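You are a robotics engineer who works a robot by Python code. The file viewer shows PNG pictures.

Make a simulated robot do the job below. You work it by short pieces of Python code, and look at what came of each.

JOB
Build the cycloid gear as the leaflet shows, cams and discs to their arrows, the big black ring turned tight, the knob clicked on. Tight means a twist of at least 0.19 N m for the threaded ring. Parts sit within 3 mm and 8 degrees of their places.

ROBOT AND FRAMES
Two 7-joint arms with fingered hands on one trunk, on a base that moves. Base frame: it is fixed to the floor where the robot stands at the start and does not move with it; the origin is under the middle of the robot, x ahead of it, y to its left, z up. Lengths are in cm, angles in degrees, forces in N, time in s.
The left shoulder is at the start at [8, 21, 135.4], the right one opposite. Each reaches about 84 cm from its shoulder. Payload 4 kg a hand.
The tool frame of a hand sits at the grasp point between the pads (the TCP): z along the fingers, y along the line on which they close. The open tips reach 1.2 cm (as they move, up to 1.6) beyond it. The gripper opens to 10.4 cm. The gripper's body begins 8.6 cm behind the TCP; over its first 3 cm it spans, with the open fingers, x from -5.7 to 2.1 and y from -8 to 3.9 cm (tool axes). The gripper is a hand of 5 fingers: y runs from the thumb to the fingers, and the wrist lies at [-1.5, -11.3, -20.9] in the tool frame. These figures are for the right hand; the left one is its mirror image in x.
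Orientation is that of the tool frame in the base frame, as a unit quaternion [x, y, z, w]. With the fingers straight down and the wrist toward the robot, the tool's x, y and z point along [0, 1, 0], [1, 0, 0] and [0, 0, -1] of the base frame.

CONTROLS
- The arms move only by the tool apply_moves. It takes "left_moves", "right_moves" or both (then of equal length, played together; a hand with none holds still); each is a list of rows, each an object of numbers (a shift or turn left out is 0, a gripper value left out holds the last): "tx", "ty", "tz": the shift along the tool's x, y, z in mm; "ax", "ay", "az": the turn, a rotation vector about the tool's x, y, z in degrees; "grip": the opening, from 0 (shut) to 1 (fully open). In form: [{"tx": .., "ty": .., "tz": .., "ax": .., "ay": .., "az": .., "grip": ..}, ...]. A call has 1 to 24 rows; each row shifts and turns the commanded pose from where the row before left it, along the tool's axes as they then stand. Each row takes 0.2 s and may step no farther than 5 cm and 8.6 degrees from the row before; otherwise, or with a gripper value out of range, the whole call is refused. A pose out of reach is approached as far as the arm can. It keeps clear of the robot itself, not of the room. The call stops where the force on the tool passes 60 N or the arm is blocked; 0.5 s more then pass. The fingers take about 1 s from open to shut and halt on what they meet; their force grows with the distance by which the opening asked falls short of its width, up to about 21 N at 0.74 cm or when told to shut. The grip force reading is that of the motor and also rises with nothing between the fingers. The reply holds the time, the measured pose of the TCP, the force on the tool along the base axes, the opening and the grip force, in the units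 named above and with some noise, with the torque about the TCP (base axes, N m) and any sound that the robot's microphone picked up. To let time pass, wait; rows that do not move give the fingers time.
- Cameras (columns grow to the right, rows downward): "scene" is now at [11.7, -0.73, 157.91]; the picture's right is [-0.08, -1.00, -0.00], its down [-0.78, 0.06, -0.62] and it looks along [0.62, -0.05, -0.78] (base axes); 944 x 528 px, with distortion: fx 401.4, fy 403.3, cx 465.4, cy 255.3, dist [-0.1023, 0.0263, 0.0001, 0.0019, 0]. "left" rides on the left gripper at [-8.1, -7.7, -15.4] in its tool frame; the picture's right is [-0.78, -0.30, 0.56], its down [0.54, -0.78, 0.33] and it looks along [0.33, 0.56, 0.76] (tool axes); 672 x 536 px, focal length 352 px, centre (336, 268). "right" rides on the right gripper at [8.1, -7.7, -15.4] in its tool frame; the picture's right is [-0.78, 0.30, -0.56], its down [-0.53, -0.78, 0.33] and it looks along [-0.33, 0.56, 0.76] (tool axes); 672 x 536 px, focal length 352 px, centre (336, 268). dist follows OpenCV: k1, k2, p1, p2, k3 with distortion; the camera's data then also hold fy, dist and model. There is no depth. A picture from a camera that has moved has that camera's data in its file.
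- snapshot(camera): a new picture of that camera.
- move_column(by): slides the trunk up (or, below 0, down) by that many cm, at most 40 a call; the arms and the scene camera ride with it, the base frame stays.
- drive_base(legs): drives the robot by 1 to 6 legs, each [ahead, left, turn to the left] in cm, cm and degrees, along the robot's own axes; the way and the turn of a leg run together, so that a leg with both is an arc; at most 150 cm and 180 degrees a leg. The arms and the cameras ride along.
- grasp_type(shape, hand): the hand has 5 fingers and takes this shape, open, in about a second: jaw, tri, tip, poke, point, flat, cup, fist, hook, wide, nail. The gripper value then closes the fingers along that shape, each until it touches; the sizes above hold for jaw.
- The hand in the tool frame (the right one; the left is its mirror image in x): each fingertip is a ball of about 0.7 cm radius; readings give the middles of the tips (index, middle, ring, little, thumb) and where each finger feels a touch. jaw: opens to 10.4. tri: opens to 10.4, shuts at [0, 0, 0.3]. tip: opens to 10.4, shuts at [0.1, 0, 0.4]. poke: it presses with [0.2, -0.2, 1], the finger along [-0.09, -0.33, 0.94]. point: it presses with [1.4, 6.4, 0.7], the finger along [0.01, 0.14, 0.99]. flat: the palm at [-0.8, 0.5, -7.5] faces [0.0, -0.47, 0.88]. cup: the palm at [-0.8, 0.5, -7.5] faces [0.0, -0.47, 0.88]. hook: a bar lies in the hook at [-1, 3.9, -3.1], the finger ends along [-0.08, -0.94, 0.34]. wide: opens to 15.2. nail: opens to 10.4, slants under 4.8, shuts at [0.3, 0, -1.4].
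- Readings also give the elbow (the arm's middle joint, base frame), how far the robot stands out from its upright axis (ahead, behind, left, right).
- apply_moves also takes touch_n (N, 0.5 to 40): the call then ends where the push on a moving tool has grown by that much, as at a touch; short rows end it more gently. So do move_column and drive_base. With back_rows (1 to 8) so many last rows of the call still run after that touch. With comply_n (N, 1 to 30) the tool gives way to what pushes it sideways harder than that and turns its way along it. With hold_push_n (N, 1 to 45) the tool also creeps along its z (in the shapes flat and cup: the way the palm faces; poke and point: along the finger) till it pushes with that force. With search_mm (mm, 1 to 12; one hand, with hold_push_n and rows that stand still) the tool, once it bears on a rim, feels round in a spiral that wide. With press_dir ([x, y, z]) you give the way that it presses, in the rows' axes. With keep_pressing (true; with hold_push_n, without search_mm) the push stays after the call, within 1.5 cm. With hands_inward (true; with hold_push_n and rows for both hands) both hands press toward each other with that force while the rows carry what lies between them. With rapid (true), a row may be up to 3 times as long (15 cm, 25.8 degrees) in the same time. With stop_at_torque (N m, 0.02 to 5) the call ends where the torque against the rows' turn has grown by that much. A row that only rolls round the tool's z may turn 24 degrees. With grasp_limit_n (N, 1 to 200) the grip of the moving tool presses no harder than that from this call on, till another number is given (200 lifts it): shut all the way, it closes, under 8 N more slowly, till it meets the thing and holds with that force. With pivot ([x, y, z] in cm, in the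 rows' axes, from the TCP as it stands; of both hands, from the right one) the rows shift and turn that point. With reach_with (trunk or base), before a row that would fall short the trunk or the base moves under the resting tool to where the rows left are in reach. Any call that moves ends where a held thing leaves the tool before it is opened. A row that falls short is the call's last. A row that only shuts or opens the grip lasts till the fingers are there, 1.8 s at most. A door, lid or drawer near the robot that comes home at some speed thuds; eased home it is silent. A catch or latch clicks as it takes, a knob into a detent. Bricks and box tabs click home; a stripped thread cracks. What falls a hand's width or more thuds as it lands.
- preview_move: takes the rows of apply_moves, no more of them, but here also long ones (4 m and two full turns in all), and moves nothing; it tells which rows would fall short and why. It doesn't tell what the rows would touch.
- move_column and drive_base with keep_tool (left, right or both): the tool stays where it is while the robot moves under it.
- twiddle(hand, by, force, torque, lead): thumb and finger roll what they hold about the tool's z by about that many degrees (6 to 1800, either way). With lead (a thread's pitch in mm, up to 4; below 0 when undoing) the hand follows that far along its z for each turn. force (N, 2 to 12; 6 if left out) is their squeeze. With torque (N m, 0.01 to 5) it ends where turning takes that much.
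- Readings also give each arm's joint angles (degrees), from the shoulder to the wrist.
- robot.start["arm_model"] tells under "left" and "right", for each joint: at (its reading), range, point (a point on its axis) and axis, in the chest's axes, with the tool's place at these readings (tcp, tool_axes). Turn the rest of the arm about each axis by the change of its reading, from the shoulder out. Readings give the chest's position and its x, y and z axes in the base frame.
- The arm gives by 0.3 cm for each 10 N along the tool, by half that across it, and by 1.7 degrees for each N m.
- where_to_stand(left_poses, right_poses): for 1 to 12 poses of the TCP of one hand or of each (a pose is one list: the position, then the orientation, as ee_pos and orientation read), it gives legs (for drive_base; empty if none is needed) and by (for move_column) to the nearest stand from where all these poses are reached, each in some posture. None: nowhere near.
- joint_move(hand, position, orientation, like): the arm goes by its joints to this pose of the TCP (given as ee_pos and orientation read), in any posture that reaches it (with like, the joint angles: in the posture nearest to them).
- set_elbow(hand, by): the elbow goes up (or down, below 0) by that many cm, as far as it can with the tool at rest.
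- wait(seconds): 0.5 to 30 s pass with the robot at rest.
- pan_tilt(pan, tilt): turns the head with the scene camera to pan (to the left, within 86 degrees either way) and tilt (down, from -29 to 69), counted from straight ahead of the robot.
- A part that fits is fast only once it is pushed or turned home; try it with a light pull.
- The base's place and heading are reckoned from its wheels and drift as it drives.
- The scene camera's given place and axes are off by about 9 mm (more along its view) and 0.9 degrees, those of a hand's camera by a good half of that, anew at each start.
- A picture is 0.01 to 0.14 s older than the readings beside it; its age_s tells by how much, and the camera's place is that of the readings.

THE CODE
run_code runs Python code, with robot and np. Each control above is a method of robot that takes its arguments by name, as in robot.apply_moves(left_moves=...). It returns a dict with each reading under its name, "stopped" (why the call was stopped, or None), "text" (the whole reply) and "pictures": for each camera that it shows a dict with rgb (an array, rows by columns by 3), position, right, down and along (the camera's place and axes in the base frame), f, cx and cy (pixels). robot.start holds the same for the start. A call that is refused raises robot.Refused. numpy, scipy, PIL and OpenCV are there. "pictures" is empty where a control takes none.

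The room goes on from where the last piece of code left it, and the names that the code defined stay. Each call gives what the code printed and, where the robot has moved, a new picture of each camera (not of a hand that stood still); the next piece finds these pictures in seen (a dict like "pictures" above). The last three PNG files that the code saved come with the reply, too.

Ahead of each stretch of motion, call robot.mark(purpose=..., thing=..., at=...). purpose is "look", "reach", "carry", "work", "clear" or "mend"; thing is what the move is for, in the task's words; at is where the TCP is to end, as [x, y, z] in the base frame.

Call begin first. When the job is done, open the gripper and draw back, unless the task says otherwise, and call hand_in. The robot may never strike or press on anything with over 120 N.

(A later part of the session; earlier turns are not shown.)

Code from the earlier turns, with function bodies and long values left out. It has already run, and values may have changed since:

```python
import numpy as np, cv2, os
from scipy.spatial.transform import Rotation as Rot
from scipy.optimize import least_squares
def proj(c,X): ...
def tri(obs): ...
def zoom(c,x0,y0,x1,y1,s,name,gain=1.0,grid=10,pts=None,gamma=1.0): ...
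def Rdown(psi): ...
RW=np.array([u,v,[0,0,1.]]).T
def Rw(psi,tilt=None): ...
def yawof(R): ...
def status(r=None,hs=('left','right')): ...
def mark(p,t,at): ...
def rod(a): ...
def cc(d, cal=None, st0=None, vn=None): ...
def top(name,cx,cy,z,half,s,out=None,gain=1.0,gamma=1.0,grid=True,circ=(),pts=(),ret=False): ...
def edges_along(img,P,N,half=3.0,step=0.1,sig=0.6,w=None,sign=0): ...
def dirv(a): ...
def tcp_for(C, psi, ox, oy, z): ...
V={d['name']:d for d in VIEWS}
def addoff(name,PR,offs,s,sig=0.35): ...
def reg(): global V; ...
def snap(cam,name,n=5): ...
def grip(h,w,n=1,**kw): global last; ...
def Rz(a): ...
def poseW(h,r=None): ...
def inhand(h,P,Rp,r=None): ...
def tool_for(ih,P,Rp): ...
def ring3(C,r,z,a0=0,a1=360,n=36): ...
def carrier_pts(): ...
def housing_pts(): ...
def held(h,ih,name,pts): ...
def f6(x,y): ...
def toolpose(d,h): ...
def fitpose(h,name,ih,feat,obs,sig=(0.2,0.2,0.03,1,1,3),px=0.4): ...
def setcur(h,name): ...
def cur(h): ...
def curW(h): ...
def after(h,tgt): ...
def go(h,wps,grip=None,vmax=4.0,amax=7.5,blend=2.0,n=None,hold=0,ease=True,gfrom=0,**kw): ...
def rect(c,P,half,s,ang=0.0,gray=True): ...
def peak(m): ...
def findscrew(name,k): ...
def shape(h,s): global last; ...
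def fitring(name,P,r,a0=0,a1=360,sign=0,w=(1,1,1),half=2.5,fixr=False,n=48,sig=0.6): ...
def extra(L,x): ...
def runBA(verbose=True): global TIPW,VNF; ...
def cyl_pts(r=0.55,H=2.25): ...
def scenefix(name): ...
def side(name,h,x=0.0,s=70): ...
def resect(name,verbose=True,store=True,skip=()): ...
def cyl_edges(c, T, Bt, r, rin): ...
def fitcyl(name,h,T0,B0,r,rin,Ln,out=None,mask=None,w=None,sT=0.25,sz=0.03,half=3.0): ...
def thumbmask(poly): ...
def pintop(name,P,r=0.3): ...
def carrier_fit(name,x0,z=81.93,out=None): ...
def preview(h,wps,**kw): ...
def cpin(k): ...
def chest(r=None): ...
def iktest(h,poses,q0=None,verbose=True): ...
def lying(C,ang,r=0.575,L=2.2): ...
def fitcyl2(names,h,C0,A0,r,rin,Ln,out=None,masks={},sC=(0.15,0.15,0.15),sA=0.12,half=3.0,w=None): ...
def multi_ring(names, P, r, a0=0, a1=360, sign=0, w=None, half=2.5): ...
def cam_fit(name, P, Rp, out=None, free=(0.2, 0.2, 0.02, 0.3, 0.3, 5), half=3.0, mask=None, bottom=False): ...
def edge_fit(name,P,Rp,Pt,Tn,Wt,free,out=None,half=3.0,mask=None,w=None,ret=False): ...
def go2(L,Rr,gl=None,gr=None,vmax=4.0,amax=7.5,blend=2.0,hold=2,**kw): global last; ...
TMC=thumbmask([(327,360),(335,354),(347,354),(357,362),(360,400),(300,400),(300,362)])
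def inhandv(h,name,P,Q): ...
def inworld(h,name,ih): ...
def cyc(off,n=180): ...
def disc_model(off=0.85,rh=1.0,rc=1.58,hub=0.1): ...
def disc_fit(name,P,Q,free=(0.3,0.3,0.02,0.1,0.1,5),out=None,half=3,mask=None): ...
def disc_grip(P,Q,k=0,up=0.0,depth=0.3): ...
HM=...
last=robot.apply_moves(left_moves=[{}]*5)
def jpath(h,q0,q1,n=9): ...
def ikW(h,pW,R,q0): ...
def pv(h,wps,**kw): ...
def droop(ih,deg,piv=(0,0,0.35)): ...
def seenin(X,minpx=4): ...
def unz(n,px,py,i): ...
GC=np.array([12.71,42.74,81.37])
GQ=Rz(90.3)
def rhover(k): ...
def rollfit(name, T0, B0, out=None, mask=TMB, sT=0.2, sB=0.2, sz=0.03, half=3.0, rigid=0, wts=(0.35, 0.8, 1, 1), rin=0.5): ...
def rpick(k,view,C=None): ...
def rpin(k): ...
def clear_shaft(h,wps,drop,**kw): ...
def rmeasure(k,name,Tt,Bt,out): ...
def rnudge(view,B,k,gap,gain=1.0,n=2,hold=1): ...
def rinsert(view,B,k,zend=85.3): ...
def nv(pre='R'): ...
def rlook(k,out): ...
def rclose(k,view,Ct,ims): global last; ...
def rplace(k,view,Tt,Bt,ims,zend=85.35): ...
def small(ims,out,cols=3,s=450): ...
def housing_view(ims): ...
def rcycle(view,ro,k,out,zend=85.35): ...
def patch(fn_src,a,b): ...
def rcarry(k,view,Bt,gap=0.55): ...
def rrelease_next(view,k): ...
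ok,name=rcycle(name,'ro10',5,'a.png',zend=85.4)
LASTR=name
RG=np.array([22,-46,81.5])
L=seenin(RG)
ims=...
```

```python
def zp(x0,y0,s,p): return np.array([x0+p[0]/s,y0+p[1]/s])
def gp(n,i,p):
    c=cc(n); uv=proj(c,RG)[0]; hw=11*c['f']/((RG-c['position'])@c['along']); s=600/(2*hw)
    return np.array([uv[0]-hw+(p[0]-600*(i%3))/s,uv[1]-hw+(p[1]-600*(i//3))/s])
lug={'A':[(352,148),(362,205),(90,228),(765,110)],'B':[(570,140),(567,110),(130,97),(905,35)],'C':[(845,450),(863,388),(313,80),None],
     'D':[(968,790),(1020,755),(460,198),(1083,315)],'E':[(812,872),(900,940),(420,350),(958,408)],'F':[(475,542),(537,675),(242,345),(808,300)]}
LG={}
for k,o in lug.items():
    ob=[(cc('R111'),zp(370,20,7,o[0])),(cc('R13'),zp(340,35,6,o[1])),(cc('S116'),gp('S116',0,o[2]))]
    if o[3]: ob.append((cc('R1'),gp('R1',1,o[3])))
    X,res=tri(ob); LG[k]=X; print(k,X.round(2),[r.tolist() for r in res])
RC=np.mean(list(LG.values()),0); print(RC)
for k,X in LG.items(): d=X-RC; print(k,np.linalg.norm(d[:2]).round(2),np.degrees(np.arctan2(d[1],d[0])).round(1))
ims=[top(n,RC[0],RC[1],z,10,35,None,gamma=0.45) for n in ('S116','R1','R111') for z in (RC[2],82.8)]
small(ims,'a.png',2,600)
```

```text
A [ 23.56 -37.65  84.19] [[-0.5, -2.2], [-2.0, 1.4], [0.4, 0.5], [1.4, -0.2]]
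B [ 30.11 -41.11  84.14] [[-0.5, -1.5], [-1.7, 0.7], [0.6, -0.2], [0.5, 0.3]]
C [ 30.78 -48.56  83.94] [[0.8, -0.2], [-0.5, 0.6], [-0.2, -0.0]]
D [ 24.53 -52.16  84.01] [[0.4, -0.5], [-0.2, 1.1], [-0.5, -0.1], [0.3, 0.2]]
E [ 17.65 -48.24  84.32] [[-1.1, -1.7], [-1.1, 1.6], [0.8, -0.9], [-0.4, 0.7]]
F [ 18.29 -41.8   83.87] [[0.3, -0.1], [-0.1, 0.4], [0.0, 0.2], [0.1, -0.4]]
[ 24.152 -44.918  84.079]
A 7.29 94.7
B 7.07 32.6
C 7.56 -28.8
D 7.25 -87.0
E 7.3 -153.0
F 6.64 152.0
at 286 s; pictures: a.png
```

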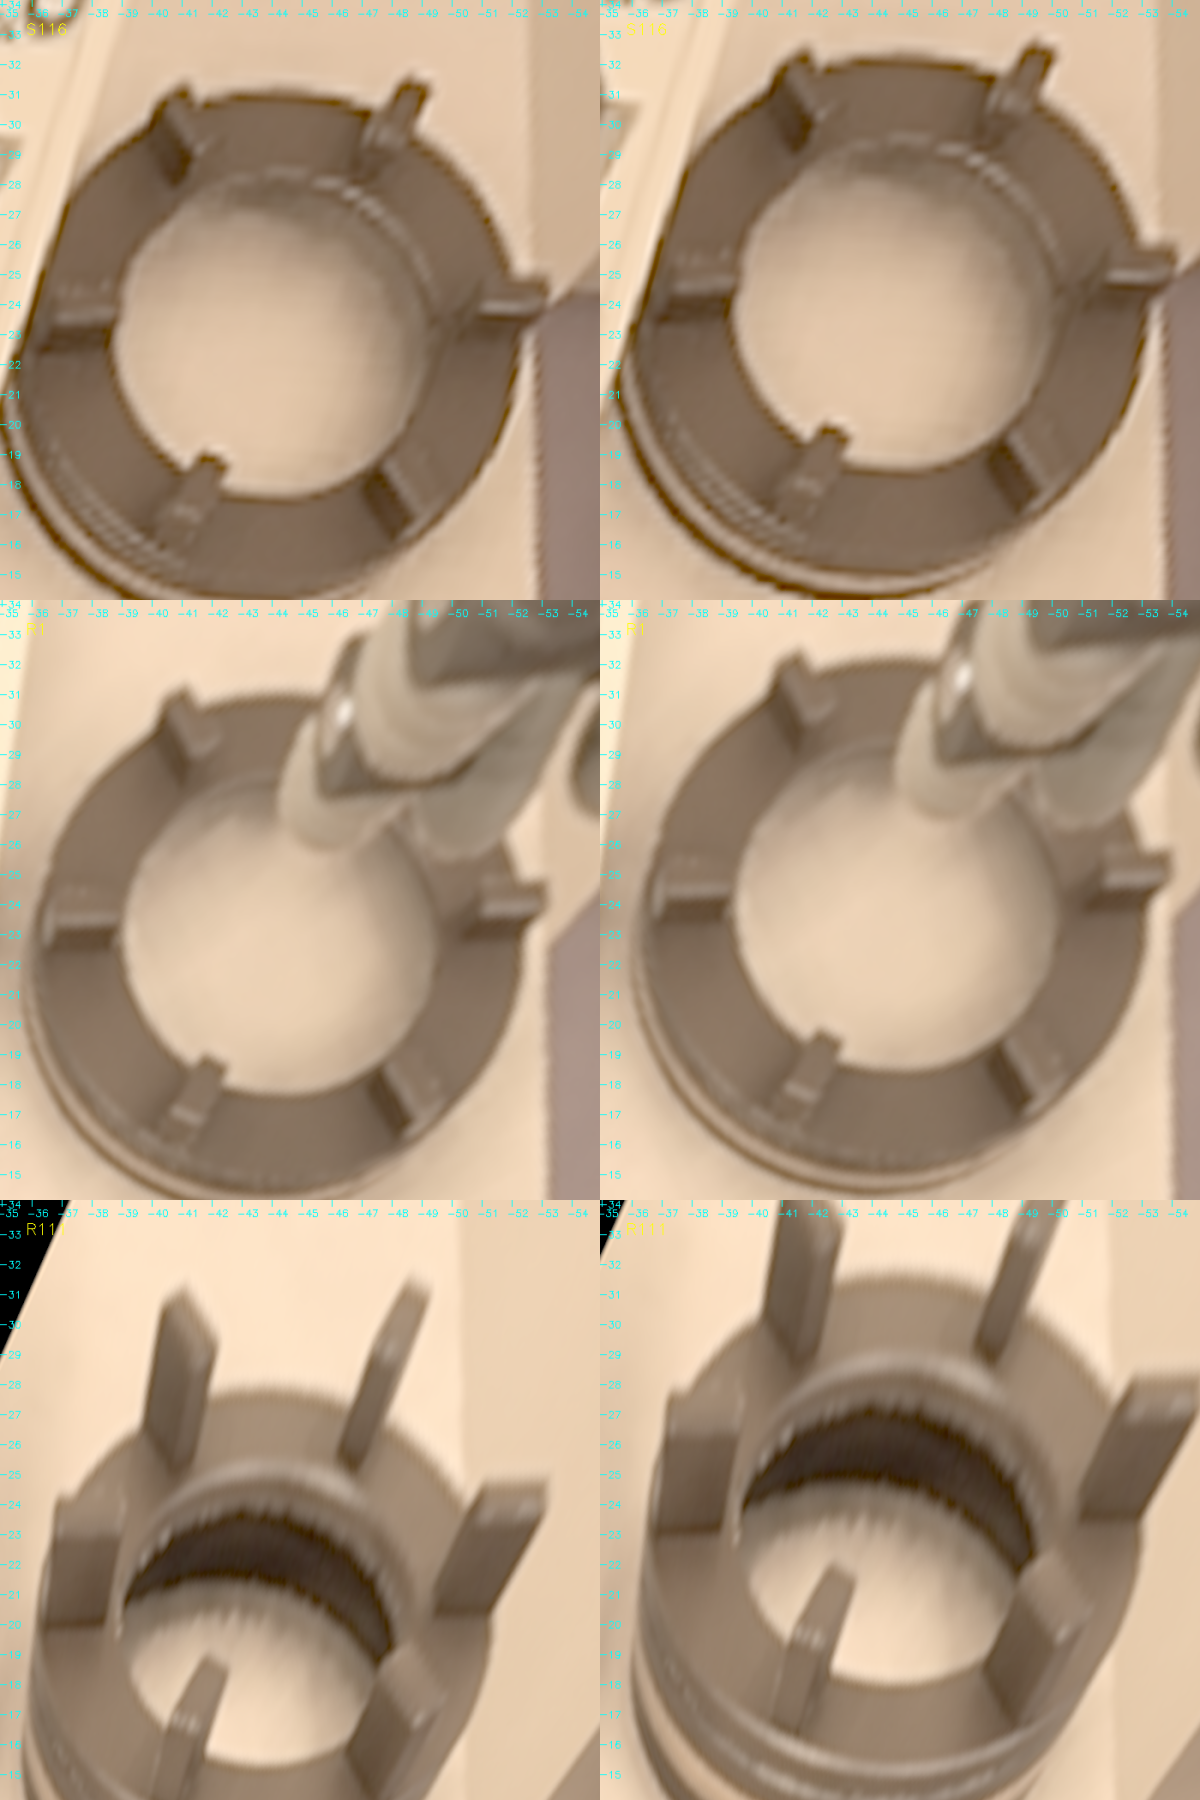

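```python
RP=dict(zt=2.5,Ro=8.25,Ri=5.4,r0=5.95,r1=8.15,t=0.9,h=1.4,Rs=7.6,ft=0.6,Rb=8.25)
def ring_edges(c,P,Q,prm):
    # ring frame: origin in the middle of the skirt's lower rim, x along a lug
    g=prm; o=(c['position']-P)@Q; a0=np.degrees(np.arctan2(o[1],o[0]))
    Pt=[];Tn=[];Lb=[]
    def arc(r,z,a,lab):
        for t in np.radians(a): Pt.append([r*np.cos(t),r*np.sin(t),z]); Tn.append([-np.sin(t),np.cos(t),0]); Lb.append(lab)
    A0=round(a0/4)*4
    arc(g['Ro'],g['zt'],A0+np.arange(108,253,4),0); arc(g['Ri'],g['zt'],A0+np.arange(-72,73,4),1)
    arc(g['Rb'],0,A0+np.arange(-68,69,4),2); arc(g['Rs'],0,A0+np.arange(144,217,4),3); arc(g['Ri'],g['zt']-g['ft'],A0+np.arange(124,237,4),4)
    for k in range(6):
        Rk=Rz(60*k); ol=o@Rk; lo=np.array([g['r0'],-g['t']/2,g['zt']]); hi=np.array([g['r1'],g['t']/2,g['zt']+g['h']])
        vis=lambda ax,s:(ol[ax]>hi[ax]) if s else (ol[ax]<lo[ax])
        for ax in range(3):
            b,d=[i for i in range(3) if i!=ax]
            for s1 in (0,1):
                for s2 in (0,1):
                    nv_=int(vis(b,s1))+int(vis(d,s2))
                    if nv_==0 or (d==2 and s2==0 and not vis(b,s1)): continue
                    for f in np.linspace(0.2,0.8,4):
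                        X=np.zeros(3); X[ax]=lo[ax]+f*(hi[ax]-lo[ax]); X[b]=(hi if s1 else lo)[b]; X[d]=(hi if s2 else lo)[d]
                        Pt.append(Rk@X); Tn.append(Rk[:,ax]); Lb.append(5 if nv_==1 and not(d==2 and s2==0) else 6)
    return np.array(Pt),np.array(Tn),np.array(Lb)
def ring_fit(names,P,Q,free,keys=(),out=None,half=3.0,masks={},wl=(1,1,1,0.7,0.6,1,0.3),verbose=True):
    cs=[cc(n) for n in names]; P=np.array(P,float); x=np.zeros(6+len(keys)); fr=np.r_[free,[0.3]*len(keys)]
    prm=lambda x:{**RP,**{k:RP[k]+x[6+i] for i,k in enumerate(keys)}}
    base=[ring_edges(c,P,Q,RP) for c in cs]
    dP=[[ (lambda e:(e[0]-b[0])/0.001 if len(e[0])==len(b[0]) else 0*b[0])(ring_edges(c,P,Q,{**RP,k:RP[k]+0.001})) for k in keys] for c,b in zip(cs,base)]
    def model(x,i):
        Pt,Tn,Lb=base[i]; Pt=Pt+sum(x[6+j]*d for j,d in enumerate(dP[i])); Qx=rod(x[3:6])@Q
        X=P+x[:3]+Pt@Qx.T; U=proj(cs[i],X); t=proj(cs[i],X+0.01*Tn@Qx.T)-U; N=np.c_[t[:,1],-t[:,0]]
        return U,N/np.linalg.norm(N,axis=1)[:,None]
    for it in range(6):
        D=[]
        for i,(n,c) in enumerate(zip(names,cs)):
            U,N=model(x,i); E,m,ok=edges_along(255*(np.clip(c['f32'],0,255)/255)**0.6,U,N,half=half if it<3 else 1.6)
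            Hh,Ww=c['rgb'].shape[:2]; ok&=(U[:,0]>3)&(U[:,0]<Ww-4)&(U[:,1]>3)&(U[:,1]<Hh-4)
            if n in masks: ok&=~masks[n](U)
            D.append((E,N,np.array(wl)[base[i][2]]*ok*np.clip(m/15,0,1)))
        def f(y):
            e=np.concatenate([np.sum((model(y,i)[0]-E)*N,1)/0.5 for i,(E,N,wt) in enumerate(D)]); wt=np.concatenate([d[2] for d in D])
            return np.r_[0.5*wt*np.sign(e)*np.sqrt(np.log1p(e*e)),y/fr]
        x=least_squares(f,x).x
    if out:
        ims=[]
        for i,n in enumerate(names):
            U=model(x,i)[0]; mid=(U.max(0)+U.min(0))/2; hw=abs(U-mid).max()*1.08+5; sz=1000 if len(names)==1 else 650
            ims.append(zoom(V[n],mid[0]-hw,mid[1]-hw,mid[0]+hw,mid[1]+hw,sz/(2*hw),None,gamma=0.5,pts=U[D[i][2]>0.05]))
        small(ims,out,min(3,len(ims)),sz)
    Qx=rod(x[3:6])@Q; Px=P+x[:3]
    if verbose: print(names,'P',Px.round(2),'ang %.2f'%np.degrees(np.arctan2(Qx[1,0],Qx[0,0])),'axis',Qx[:,2].round(3),{k:round(float(prm(x)[k]),2) for k in keys})
    return Px,Qx,prm(x)
RC=np.array([24.0,-45.0,80.1]); RQ=Rz(92)
for it in range(2):
    RC,RQ,RP=ring_fit(['R111','R105','R13','R18','R1','S116'],RC,RQ,(0.3,0.3,0.1,0.05,0.05,3),keys=list(RP),out='a.png')
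```

```text
['R111', 'R105', 'R13', 'R18', 'R1', 'S116'] P [ 24.22 -45.01  80.06] ang 91.69 axis [0. 0. 1.] {'zt': 2.49, 'Ro': 8.4, 'Ri': 5.51, 'r0': 5.99, 'r1': 8.17, 't': 1.02, 'h': 1.53, 'Rs': 7.59, 'ft': 0.63, 'Rb': 8.46}
['R111', 'R105', 'R13', 'R18', 'R1', 'S116'] P [ 24.23 -45.02  80.06] ang 91.69 axis [0. 0. 1.] {'zt': 2.49, 'Ro': 8.4, 'Ri': 5.52, 'r0': 5.99, 'r1': 8.18, 't': 1.03, 'h': 1.53, 'Rs': 7.59, 'ft': 0.63, 'Rb': 8.46}
at 286 s; pictures: a.png
```

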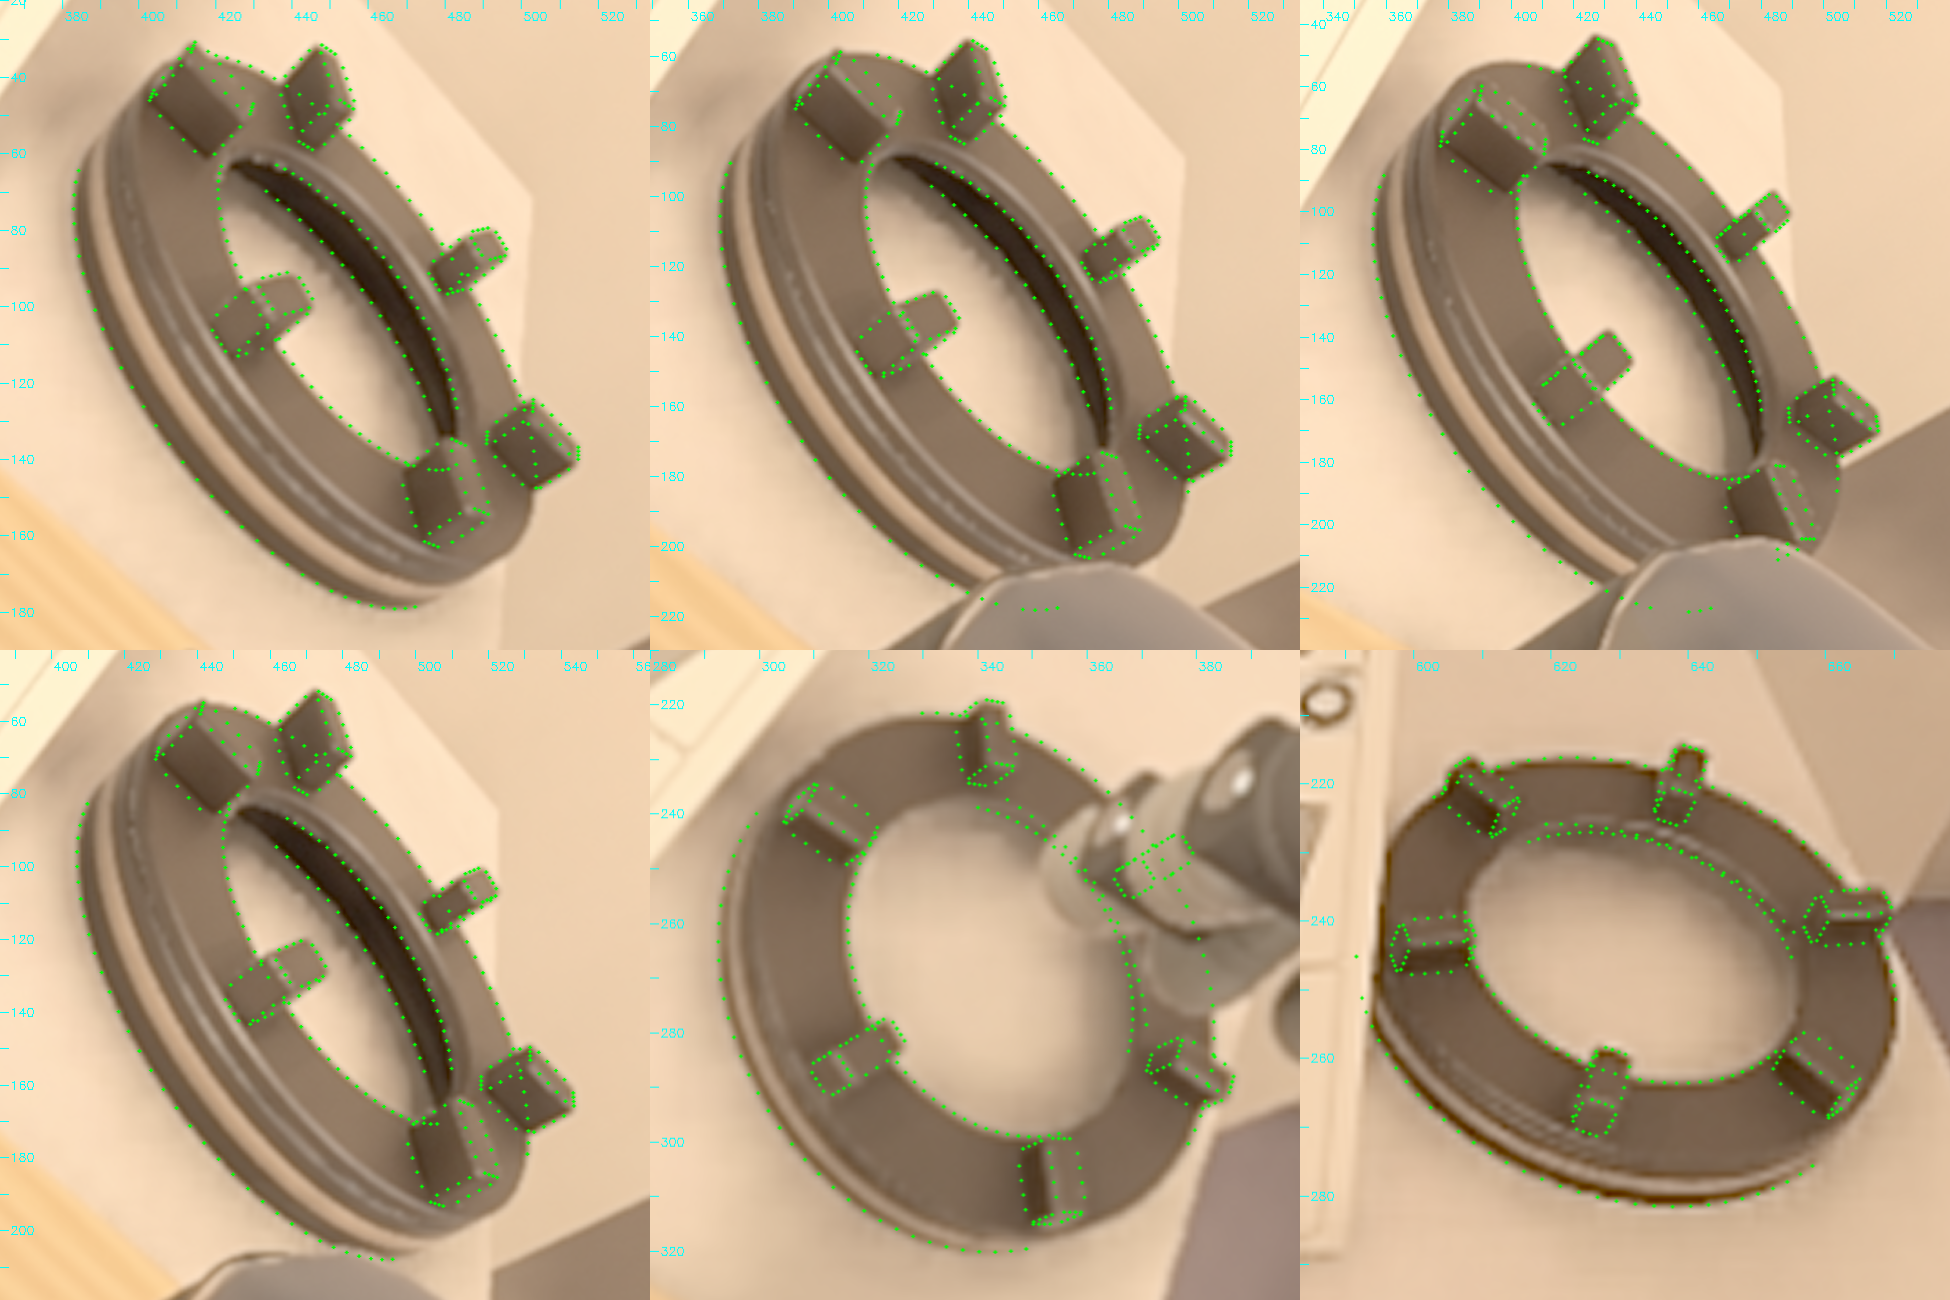

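```python
def cover_model(Rp=4.17,rh=0.39,hz=1.38,Rh=1.6,rc=0.86):
    Pt=[];Tn=[];Wt=[]
    def circ(C,r,step,w):
        for t in np.radians(np.arange(0,360,step)): Pt.append(np.array(C)+[r*np.cos(t),r*np.sin(t),0]); Tn.append([-np.sin(t),np.cos(t),0]); Wt.append(w)
    circ([0,0,0],Rp,4,0.8); circ([0,0,hz],Rh,10,0.5); circ([0,0,hz],rc,12,1)
    for k in range(3): circ(Rz(120*k)@[3.1,0,0],rh,20,1.3)
    return np.array(Pt),np.array(Tn),np.array(Wt)
CM=cover_model()
snap('left','L117')
GC2,GQ2=edge_fit('L117',GC,GQ,*CM,(0.3,0.3,0.03,0.1,0.1,4),'a.png',3,HM)
print(toolpose('L117','left')[0])
for nm,P_,r_ in (('plate',GC2,4.17),('hub',GC2+[0,0,1.38],1.6),('hole',GC2+[0,0,1.38],0.86),('pinhole',GC2+GQ2@Rz(120)@[3.1,0,0],0.39),('pinhole',GC2+GQ2@Rz(240)@[3.1,0,0],0.39)):
    a0,a1=(-60,100) if nm=='plate' else (0,360)
    f=fitring('L117',P_,r_,a0,a1,w=None); print(nm,None if f is None else (f[0]-P_,f[1],f[2]))
def ring_grip(P,Q,loc,tilt=8,up=0.0):
    # loc: angle of the pinch in the ring frame
    Qk=Q@Rz(loc+180); Rt=Qk@Rdown(0)@Rot.from_rotvec([np.radians(-tilt),0,0]).as_matrix()
    mid=P+Qk@np.array([-6.92,0,RP['zt']-0.58+up])
    return mid-Rt@np.array([0,-0.12,0.36]),RW@Rt
pg,Rg=ring_grip(RC,RQ,90); print(pg,yawof(Rg),(RW.T@Rg)[:,1],(RW.T@Rg)[:,2])
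setcur('right',LASTR); p0,R0=curW('right')
wR=[(p0+[0,0,3.5],RW@R0)]
wR2=[(np.array([4,-28,90.]),Rw(0)),(pg+[-2,1,5.5],Rg),(pg+[0,0,3.2],Rg),(pg,Rg)]
print(pv('right',wR+wR2))
```

```text
['L117'] P [12.575 42.875 81.357] ang 90.71 axis [0. 0. 1.]
[12.61  42.827 85.691]
plate (array([0.027, 0.014, 0.   ]), np.float64(4.078585454536756), np.float64(0.0054442236495315655))
hub (array([0.003, 0.007, 0.   ]), np.float64(1.6053861152936977), np.float64(0.015181138669008165))
hole (array([-0.006, -0.012,  0.   ]), np.float64(0.8782472284107825), np.float64(0.012295990524753886))
pinhole (array([0.021, 0.011, 0.   ]), np.float64(0.4154598519368854), np.float64(0.005937267194073642))
pinhole (array([0.013, 0.004, 0.   ]), np.float64(0.4231323979282631), np.float64(0.015402399411498402))
[ 17.387 -45.218  82.343] 1.6879217441094743 [0.99  0.029 0.139] [ 0.139  0.004 -0.99 ]
('every row is in reach', 15)
at 286 s; pictures: scene, a.png
```

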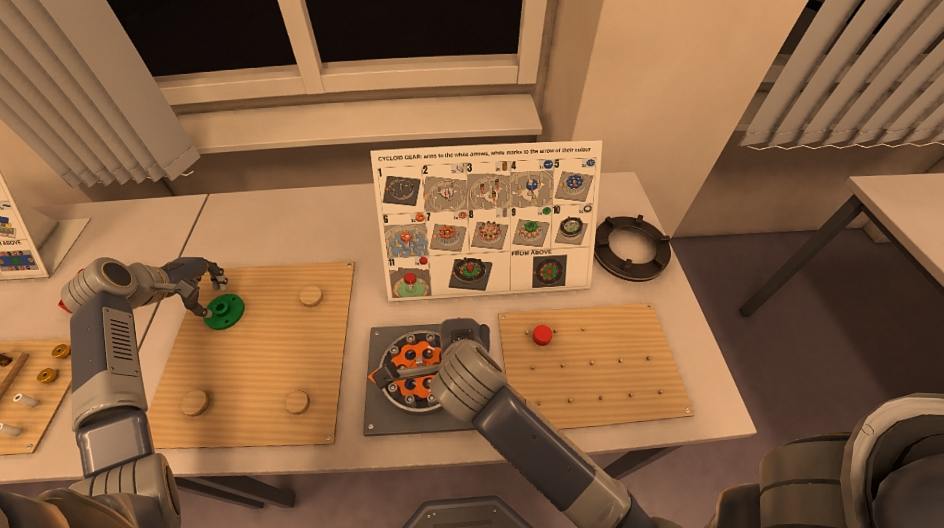

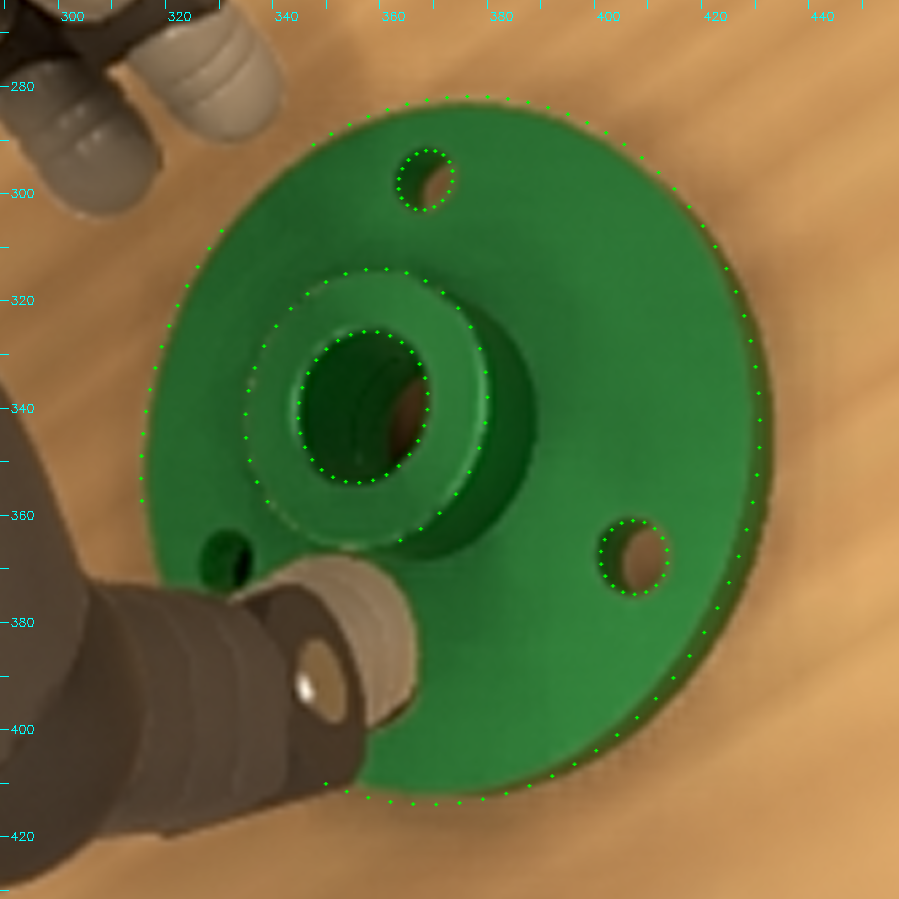

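```python
CM=cover_model(4.09,0.42,1.38,1.6,0.88)
setcur('right',LASTR); p0,R0=curW('right')
mark('clear','steel roller',p0+[0,-2,4])
grip('right',2.3,n=1)
go('right',[(p0+[0,0,2.6],RW@R0),(p0+[0.3,-2.5,4.6],RW@R0)],vmax=3,hold=1)
n1=nv(); snap('right',n1); resect(n1)
shape('right','tri')
setcur('left','L117'); GY=-29.0
pgc=tcp_for(GC2,GY,0.03,-0.08,82.85)
Lw=[(pgc+[0,0,1.6],Rw(GY)),(pgc,Rw(GY))]
wR2=[(np.array([4,-28,90.5]),Rw(0)),(pg+[-2,1,6],Rg),(pg+[0,0,3.6],Rg)]
print(pv('left',Lw),pv('right',wR2))
mark('reach','green cover (the right hand goes to wait over the black ring)',pgc)
go2(Lw,wR2,gl=4.7,gr=4.3,hold=2); status()
nL=nv('L'); snap('left',nL); GC3,GQ3=edge_fit(nL,GC2,GQ2,*CM,(0.3,0.3,0.03,0.1,0.1,4),'a.png',4,HM); print(inhandv('left',nL,GC3,GQ3)[0])
ims=[]; housing_view(ims); ims.append(zoom(V[n1],20,130,340,450,2.2,None,gamma=0.7)); small(ims,'b.png',2,700)
```

```text
resect R117 ['h_fl', 'h_fr', 'h_nr'] [ 0.002  0.005  0.013 -0.003 -0.049  0.045] res [ 0.5 -0.  -0.  -0.1 -0.1 -0. ]
('every row is in reach', 5) ('every row is in reach', 13)
left W [12.63 42.55 82.73] yaw -28.5 z [-0.005 -0.004 -1.   ] F [-0.5  1.2  0.3] M [-0.    0.03 -0.01] w 4.63 gf 0.0 tri q [53.7, 45.8, -34.3, 42.6, 58.7, -67.8, -69.9]
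   tips [[-0.85, 3.02, 0.36], [0.89, 3.07, 0.35], [2.51, -0.72, -5.48], [3.54, -0.78, -6.24], [0.01, -3.17, 0.36]] {'left_mean force': [-0.01, -0.08, -0.03], "left joints allow a turn about the tool's z of": [30.0, -160.0]}
right W [ 17.45 -45.5   86.12] yaw 2.0 z [ 0.138  0.001 -0.99 ] F [ 0.7 -0.2 -0.2] M [-0.01  0.    0.02] w 4.3 gf 0.0 tri q [2.9, 36.4, 52.9, 67.9, 9.3, -65.1, -59.5]
   tips [[0.79, 2.74, 0.45], [-0.91, 2.83, 0.4], [-2.46, -0.68, -5.68], [-3.69, -0.76, -6.21], [0.03, -3.01, 0.28]] {'right_mean force': [-0.1, 0.06, -0.04], "right joints allow a turn about the tool's z of": [140.0, -70.0]}
t 293.0 stopped None {}
['L118'] P [12.677 42.692 81.354] ang 90.83 axis [0. 0. 1.]
[0.171 0.085 1.469]
at 293 s; pictures: scene, right, left, a.png, b.png
```

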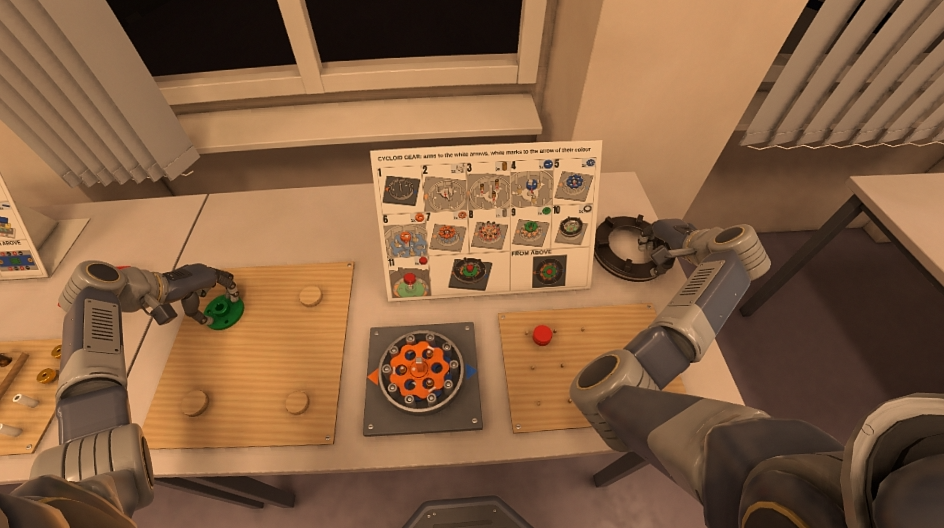

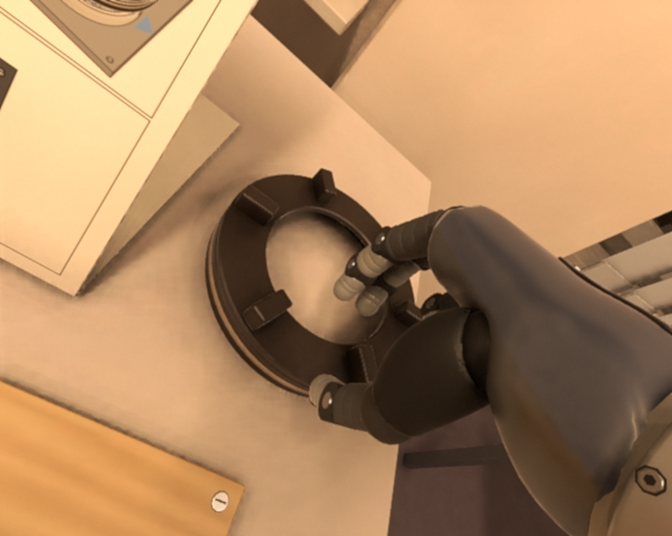

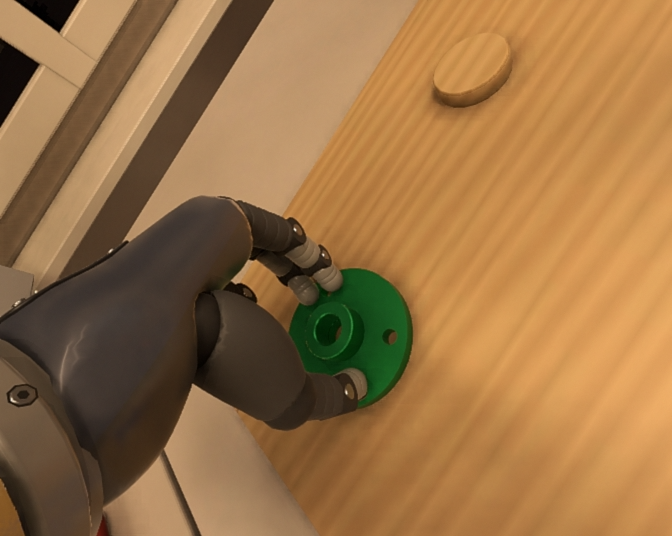

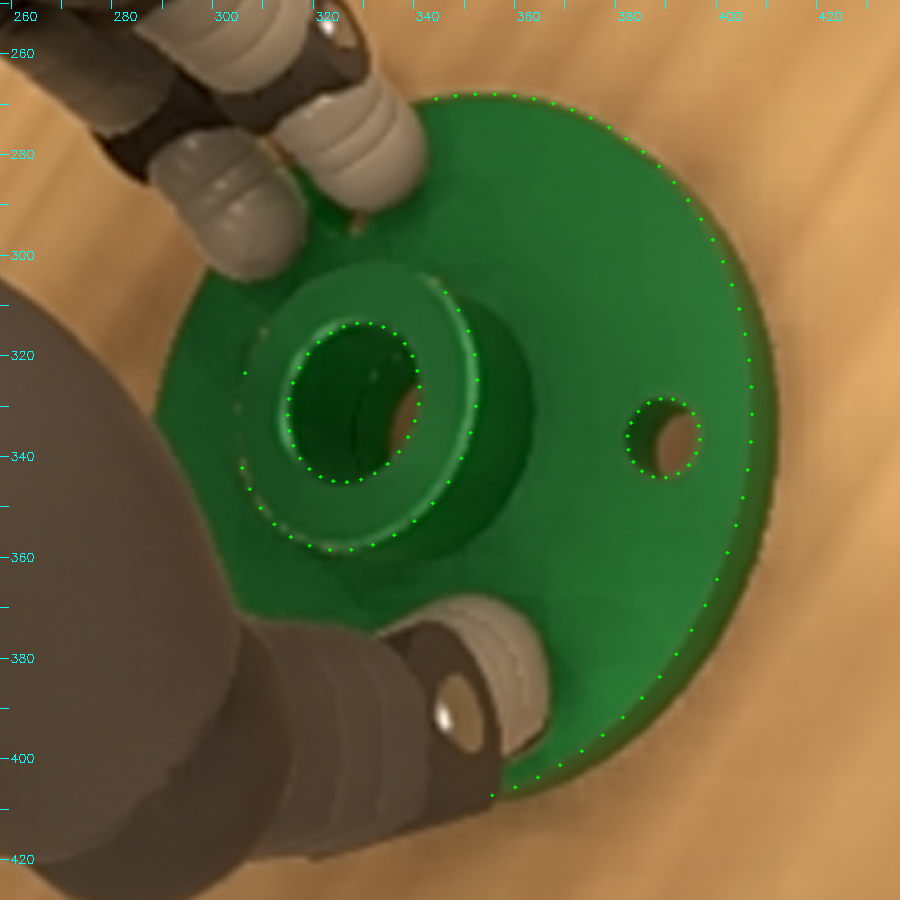

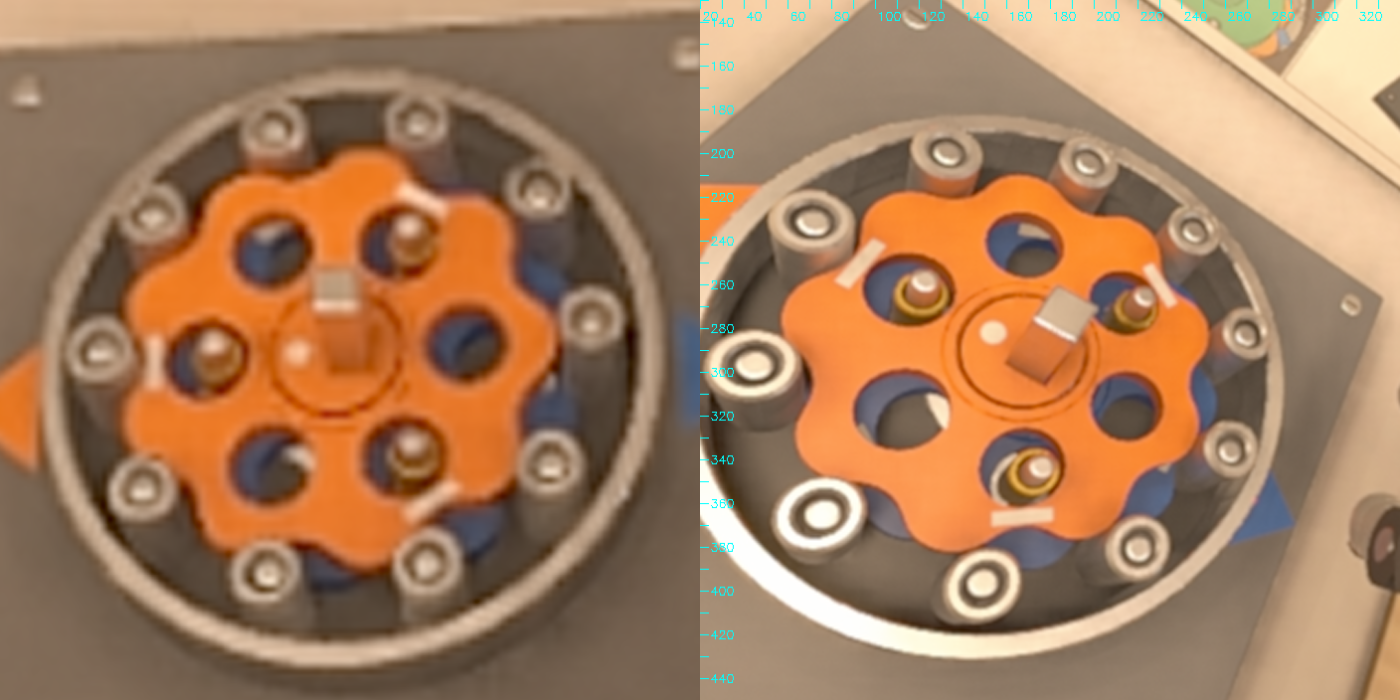

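```python
c=cc('R117')
for k in range(10):
    best=[]
    for z in np.arange(84.4,85.2,0.1):
        f=fitring('R117',np.r_[rpin(k)[:2],z],0.72,w=None,half=2.0)
        if f: best.append((np.linalg.norm(f[0][:2]-rpin(k)[:2]).round(2),round(z,2),f[1].round(2)))
    print(k,min(best))
cp=[]
for k in range(3):
    f=fitring('R117',np.r_[cpin(k)[:2],85.0],0.27,w=None,half=2.0); cp.append(f[0]); print(k,cpin(k),f[0].round(3),f[1].round(2))
cp=np.array(cp); cen=cp.mean(0); print(cen,[round(np.degrees(np.arctan2(*(p-cen)[[1,0]])),1) for p in cp])
zoom(V['R117'],85,235,245,385,6,'a.png',gamma=0.7,pts=proj(c,np.concatenate([ring3(cpin(k)[:2],0.325,84.95,0,360,16) for k in range(3)])))
setcur('left',nL); p0,R0=curW('left')
go('left',[(p0+R0@[0.12,0.14,0.08],RW@R0)],n=1,ease=False,grip=4.0)
grip('left',0,n=3,grasp_limit_n=7)
if last['left_finger_force']<5.5: grip('left',0,n=2,grasp_limit_n=7)
status(hs=['left'])
nL=nv('L'); snap('left',nL); GC4,GQ4=edge_fit(nL,GC3,GQ3,*CM,(0.3,0.3,0.05,0.5,0.5,4),'b.png',4,TMC); IHG=inhandv('left',nL,GC4,GQ4); print(IHG[0])
```

```text
0 (np.float64(0.02), np.float64(84.9), np.float64(0.72))
1 (np.float64(0.03), np.float64(84.8), np.float64(0.72))
2 (np.float64(0.05), np.float64(84.8), np.float64(0.73))
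3 (np.float64(0.07), np.float64(84.7), np.float64(0.73))
4 (np.float64(0.01), np.float64(84.8), np.float64(0.73))
5 (np.float64(0.04), np.float64(84.8), np.float64(0.79))
6 (np.float64(0.01), np.float64(84.8), np.float64(0.78))
7 (np.float64(0.02), np.float64(84.6), np.float64(0.74))
8 (np.float64(0.03), np.float64(84.8), np.float64(0.82))
9 (np.float64(0.01), np.float64(84.7), np.float64(0.81))
0 [-2.387  4.589 85.02 ] [-2.43   4.564 85.   ] 0.26
1 [-4.94  -0.134 85.02 ] [-4.962 -0.132 85.   ] 0.33
2 [ 0.427  0.016 85.02 ] [ 0.39  -0.059 85.   ] 0.34
[-2.334  1.457 85.   ] [np.float64(91.8), np.float64(-148.8), np.float64(-29.1)]
left W [12.81 42.73 82.66] yaw -28.7 z [-0.005 -0.004 -1.   ] F [0.7 1.  0.4] M [-0.02 -0.02 -0.03] w 2.45 gf 4.7 tri q [53.3, 46.1, -34.2, 41.8, 58.9, -67.5, -70.2]
   tips [[-0.94, 1.72, 0.34], [0.75, 1.75, 0.4], [2.58, -0.67, -6.34], [3.57, -0.67, -6.8], [-0.01, -2.31, 0.38]] {'left_mean force': [-0.07, -0.24, 0.07], 'left_touch': [[-0.62, 1.2, 0.36], [0.76, 1.34, 0.46], None, None, [0.01, -1.88, 0.29]], "left joints allow a turn about the tool's z of": [30.0, -160.0]}
t 295.8 stopped None {}
['L120'] P [12.506 42.792 81.319] ang 91.00 axis [-0.002  0.     1.   ]
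[ 0.04  -0.175  1.345]
at 296 s; pictures: scene, left, a.png, b.png
```

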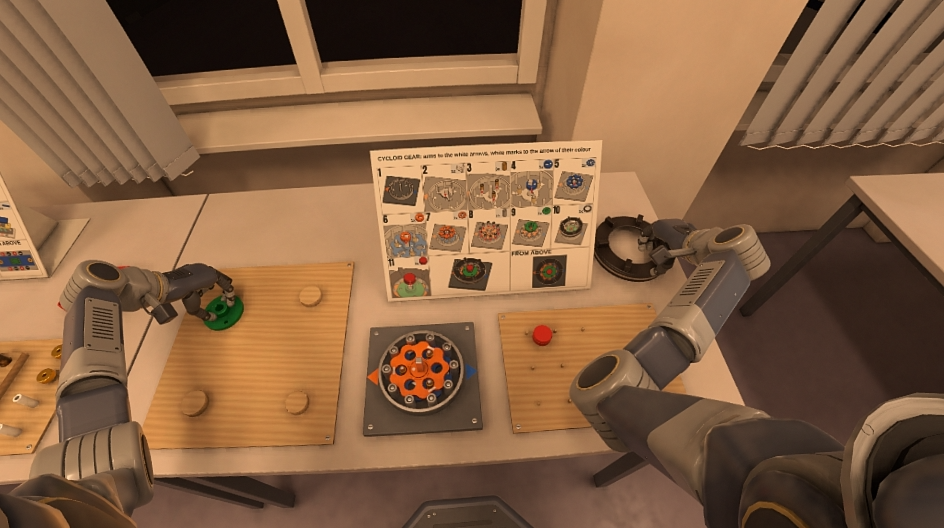

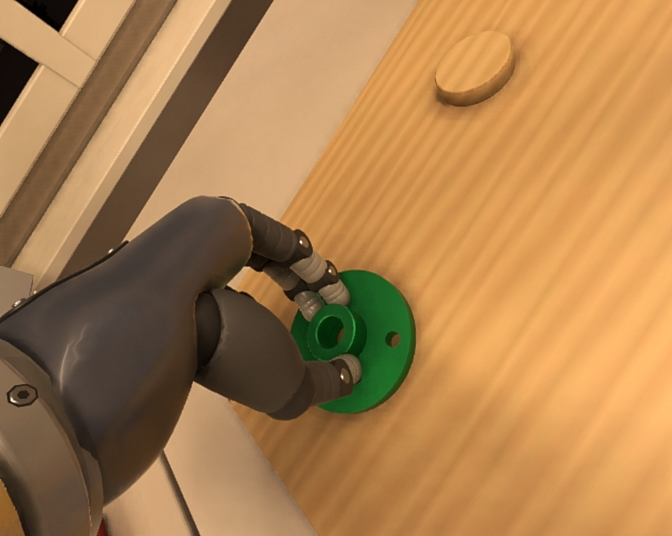

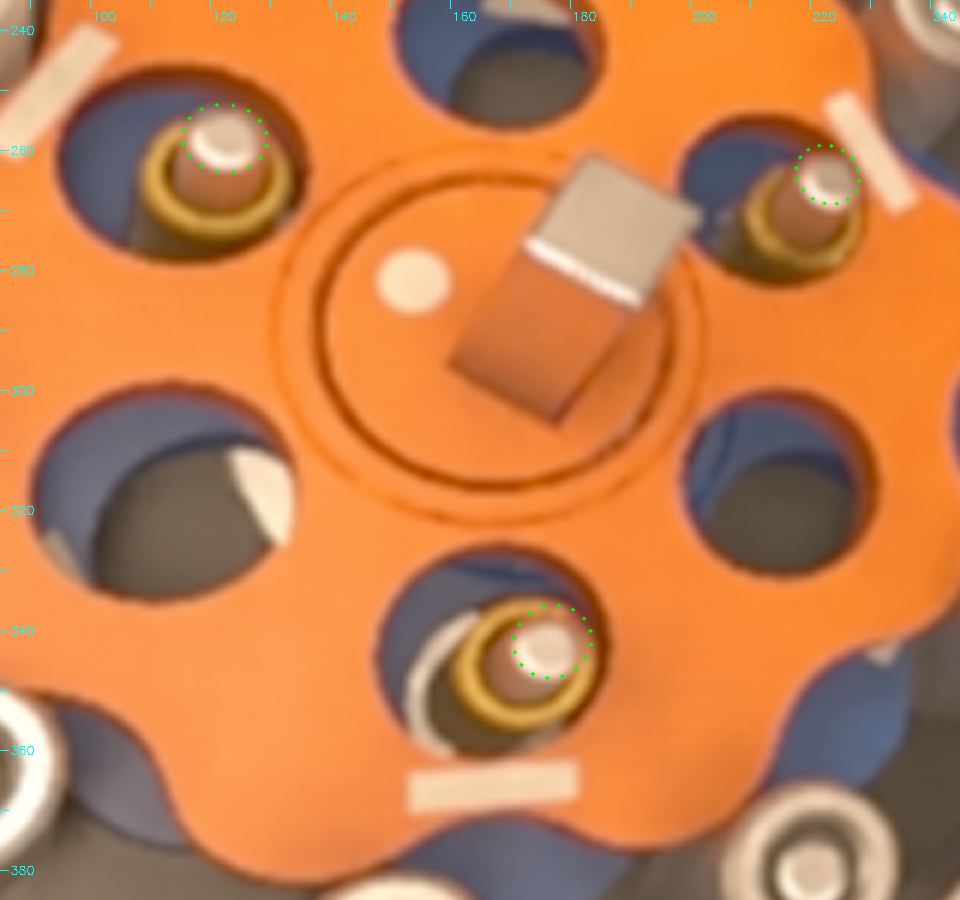

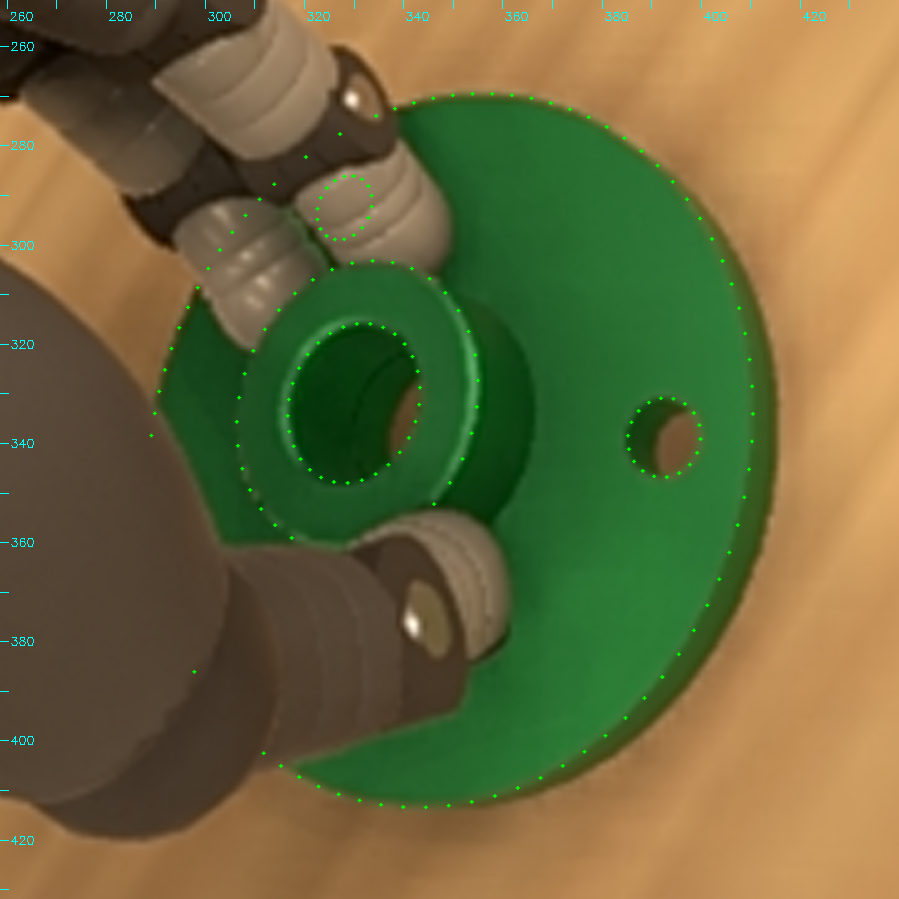

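```python
setcur('left',nL); p0,R0=curW('left')
TG=np.array([-2.305,1.465,0]); 
pT,RT=tool_for(IHG,TG+[0,0,88.95],Rz(91.3)); print(pT,yawof(RT))
wps=[(p0+[-0.1,-0.3,3.5],RW@R0),(np.array([7,28,91.]),RT),(pT+[0.6,1.8,1.3],RT),(pT,RT)]
t,n=pv('left',wps,vmax=3.6); print(t,n)
if 'every row is in reach' in t:
    mark('carry','green cover',tool_for(IHG,TG+[0,0,84.83],Rz(91.3))[0])
    grip('left',0,n=1,grasp_limit_n=10); print(last['left_finger_force'])
    go('left',wps,vmax=3.6,hold=3); status(hs=['left'])
    nL=nv('L'); snap('left',nL); resect(nL)
    P,Q=inworld('left',nL,IHG); print(P)
    P,Q=edge_fit(nL,P,Q,*CM,(0.3,0.3,0.1,3,3,4),'b.png',4,HM); print(P-TG)
```

```text
[-2.162  1.349 90.294] -28.521058964556858
every row is in reach 15
6.5
left W [-2.23  1.33 90.02] yaw -28.8 z [-0.003  0.001 -1.   ] F [ 0.2 -0.4 -1.3] M [ 0.02  0.01 -0.05] w 2.35 gf 9.9 tri q [45.0, -6.2, -63.9, 115.3, 2.2, -76.4, -12.7]
   tips [[-0.9, 1.68, 0.31], [0.86, 1.8, 0.3], [2.47, -0.4, -6.57], [3.62, -0.61, -7.05], [-0.01, -2.31, 0.38]] {'left_mean force': [0.09, -0.13, -1.23], 'left_touch': [[-0.58, 1.27, 0.39], [0.69, 1.27, 0.44], None, None, [0.02, -1.7, 0.37]], "left joints allow a turn about the tool's z of": [220.0, -150.0]}
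t 300.9 stopped None {}
resect L121 ['h_fr', 'h_nr', 'rb_fl'] [-0.007  0.009 -0.009  0.088 -0.026 -0.01 ] res [-0.1  0.4  0.1 -0.2  0.   0.1]
[-2.211  1.396 88.725]
['L121'] P [-2.142  1.385 88.648] ang 91.40 axis [0.    0.034 0.999]
[ 0.163 -0.08  88.648]
at 301 s; pictures: scene, left, b.png
```

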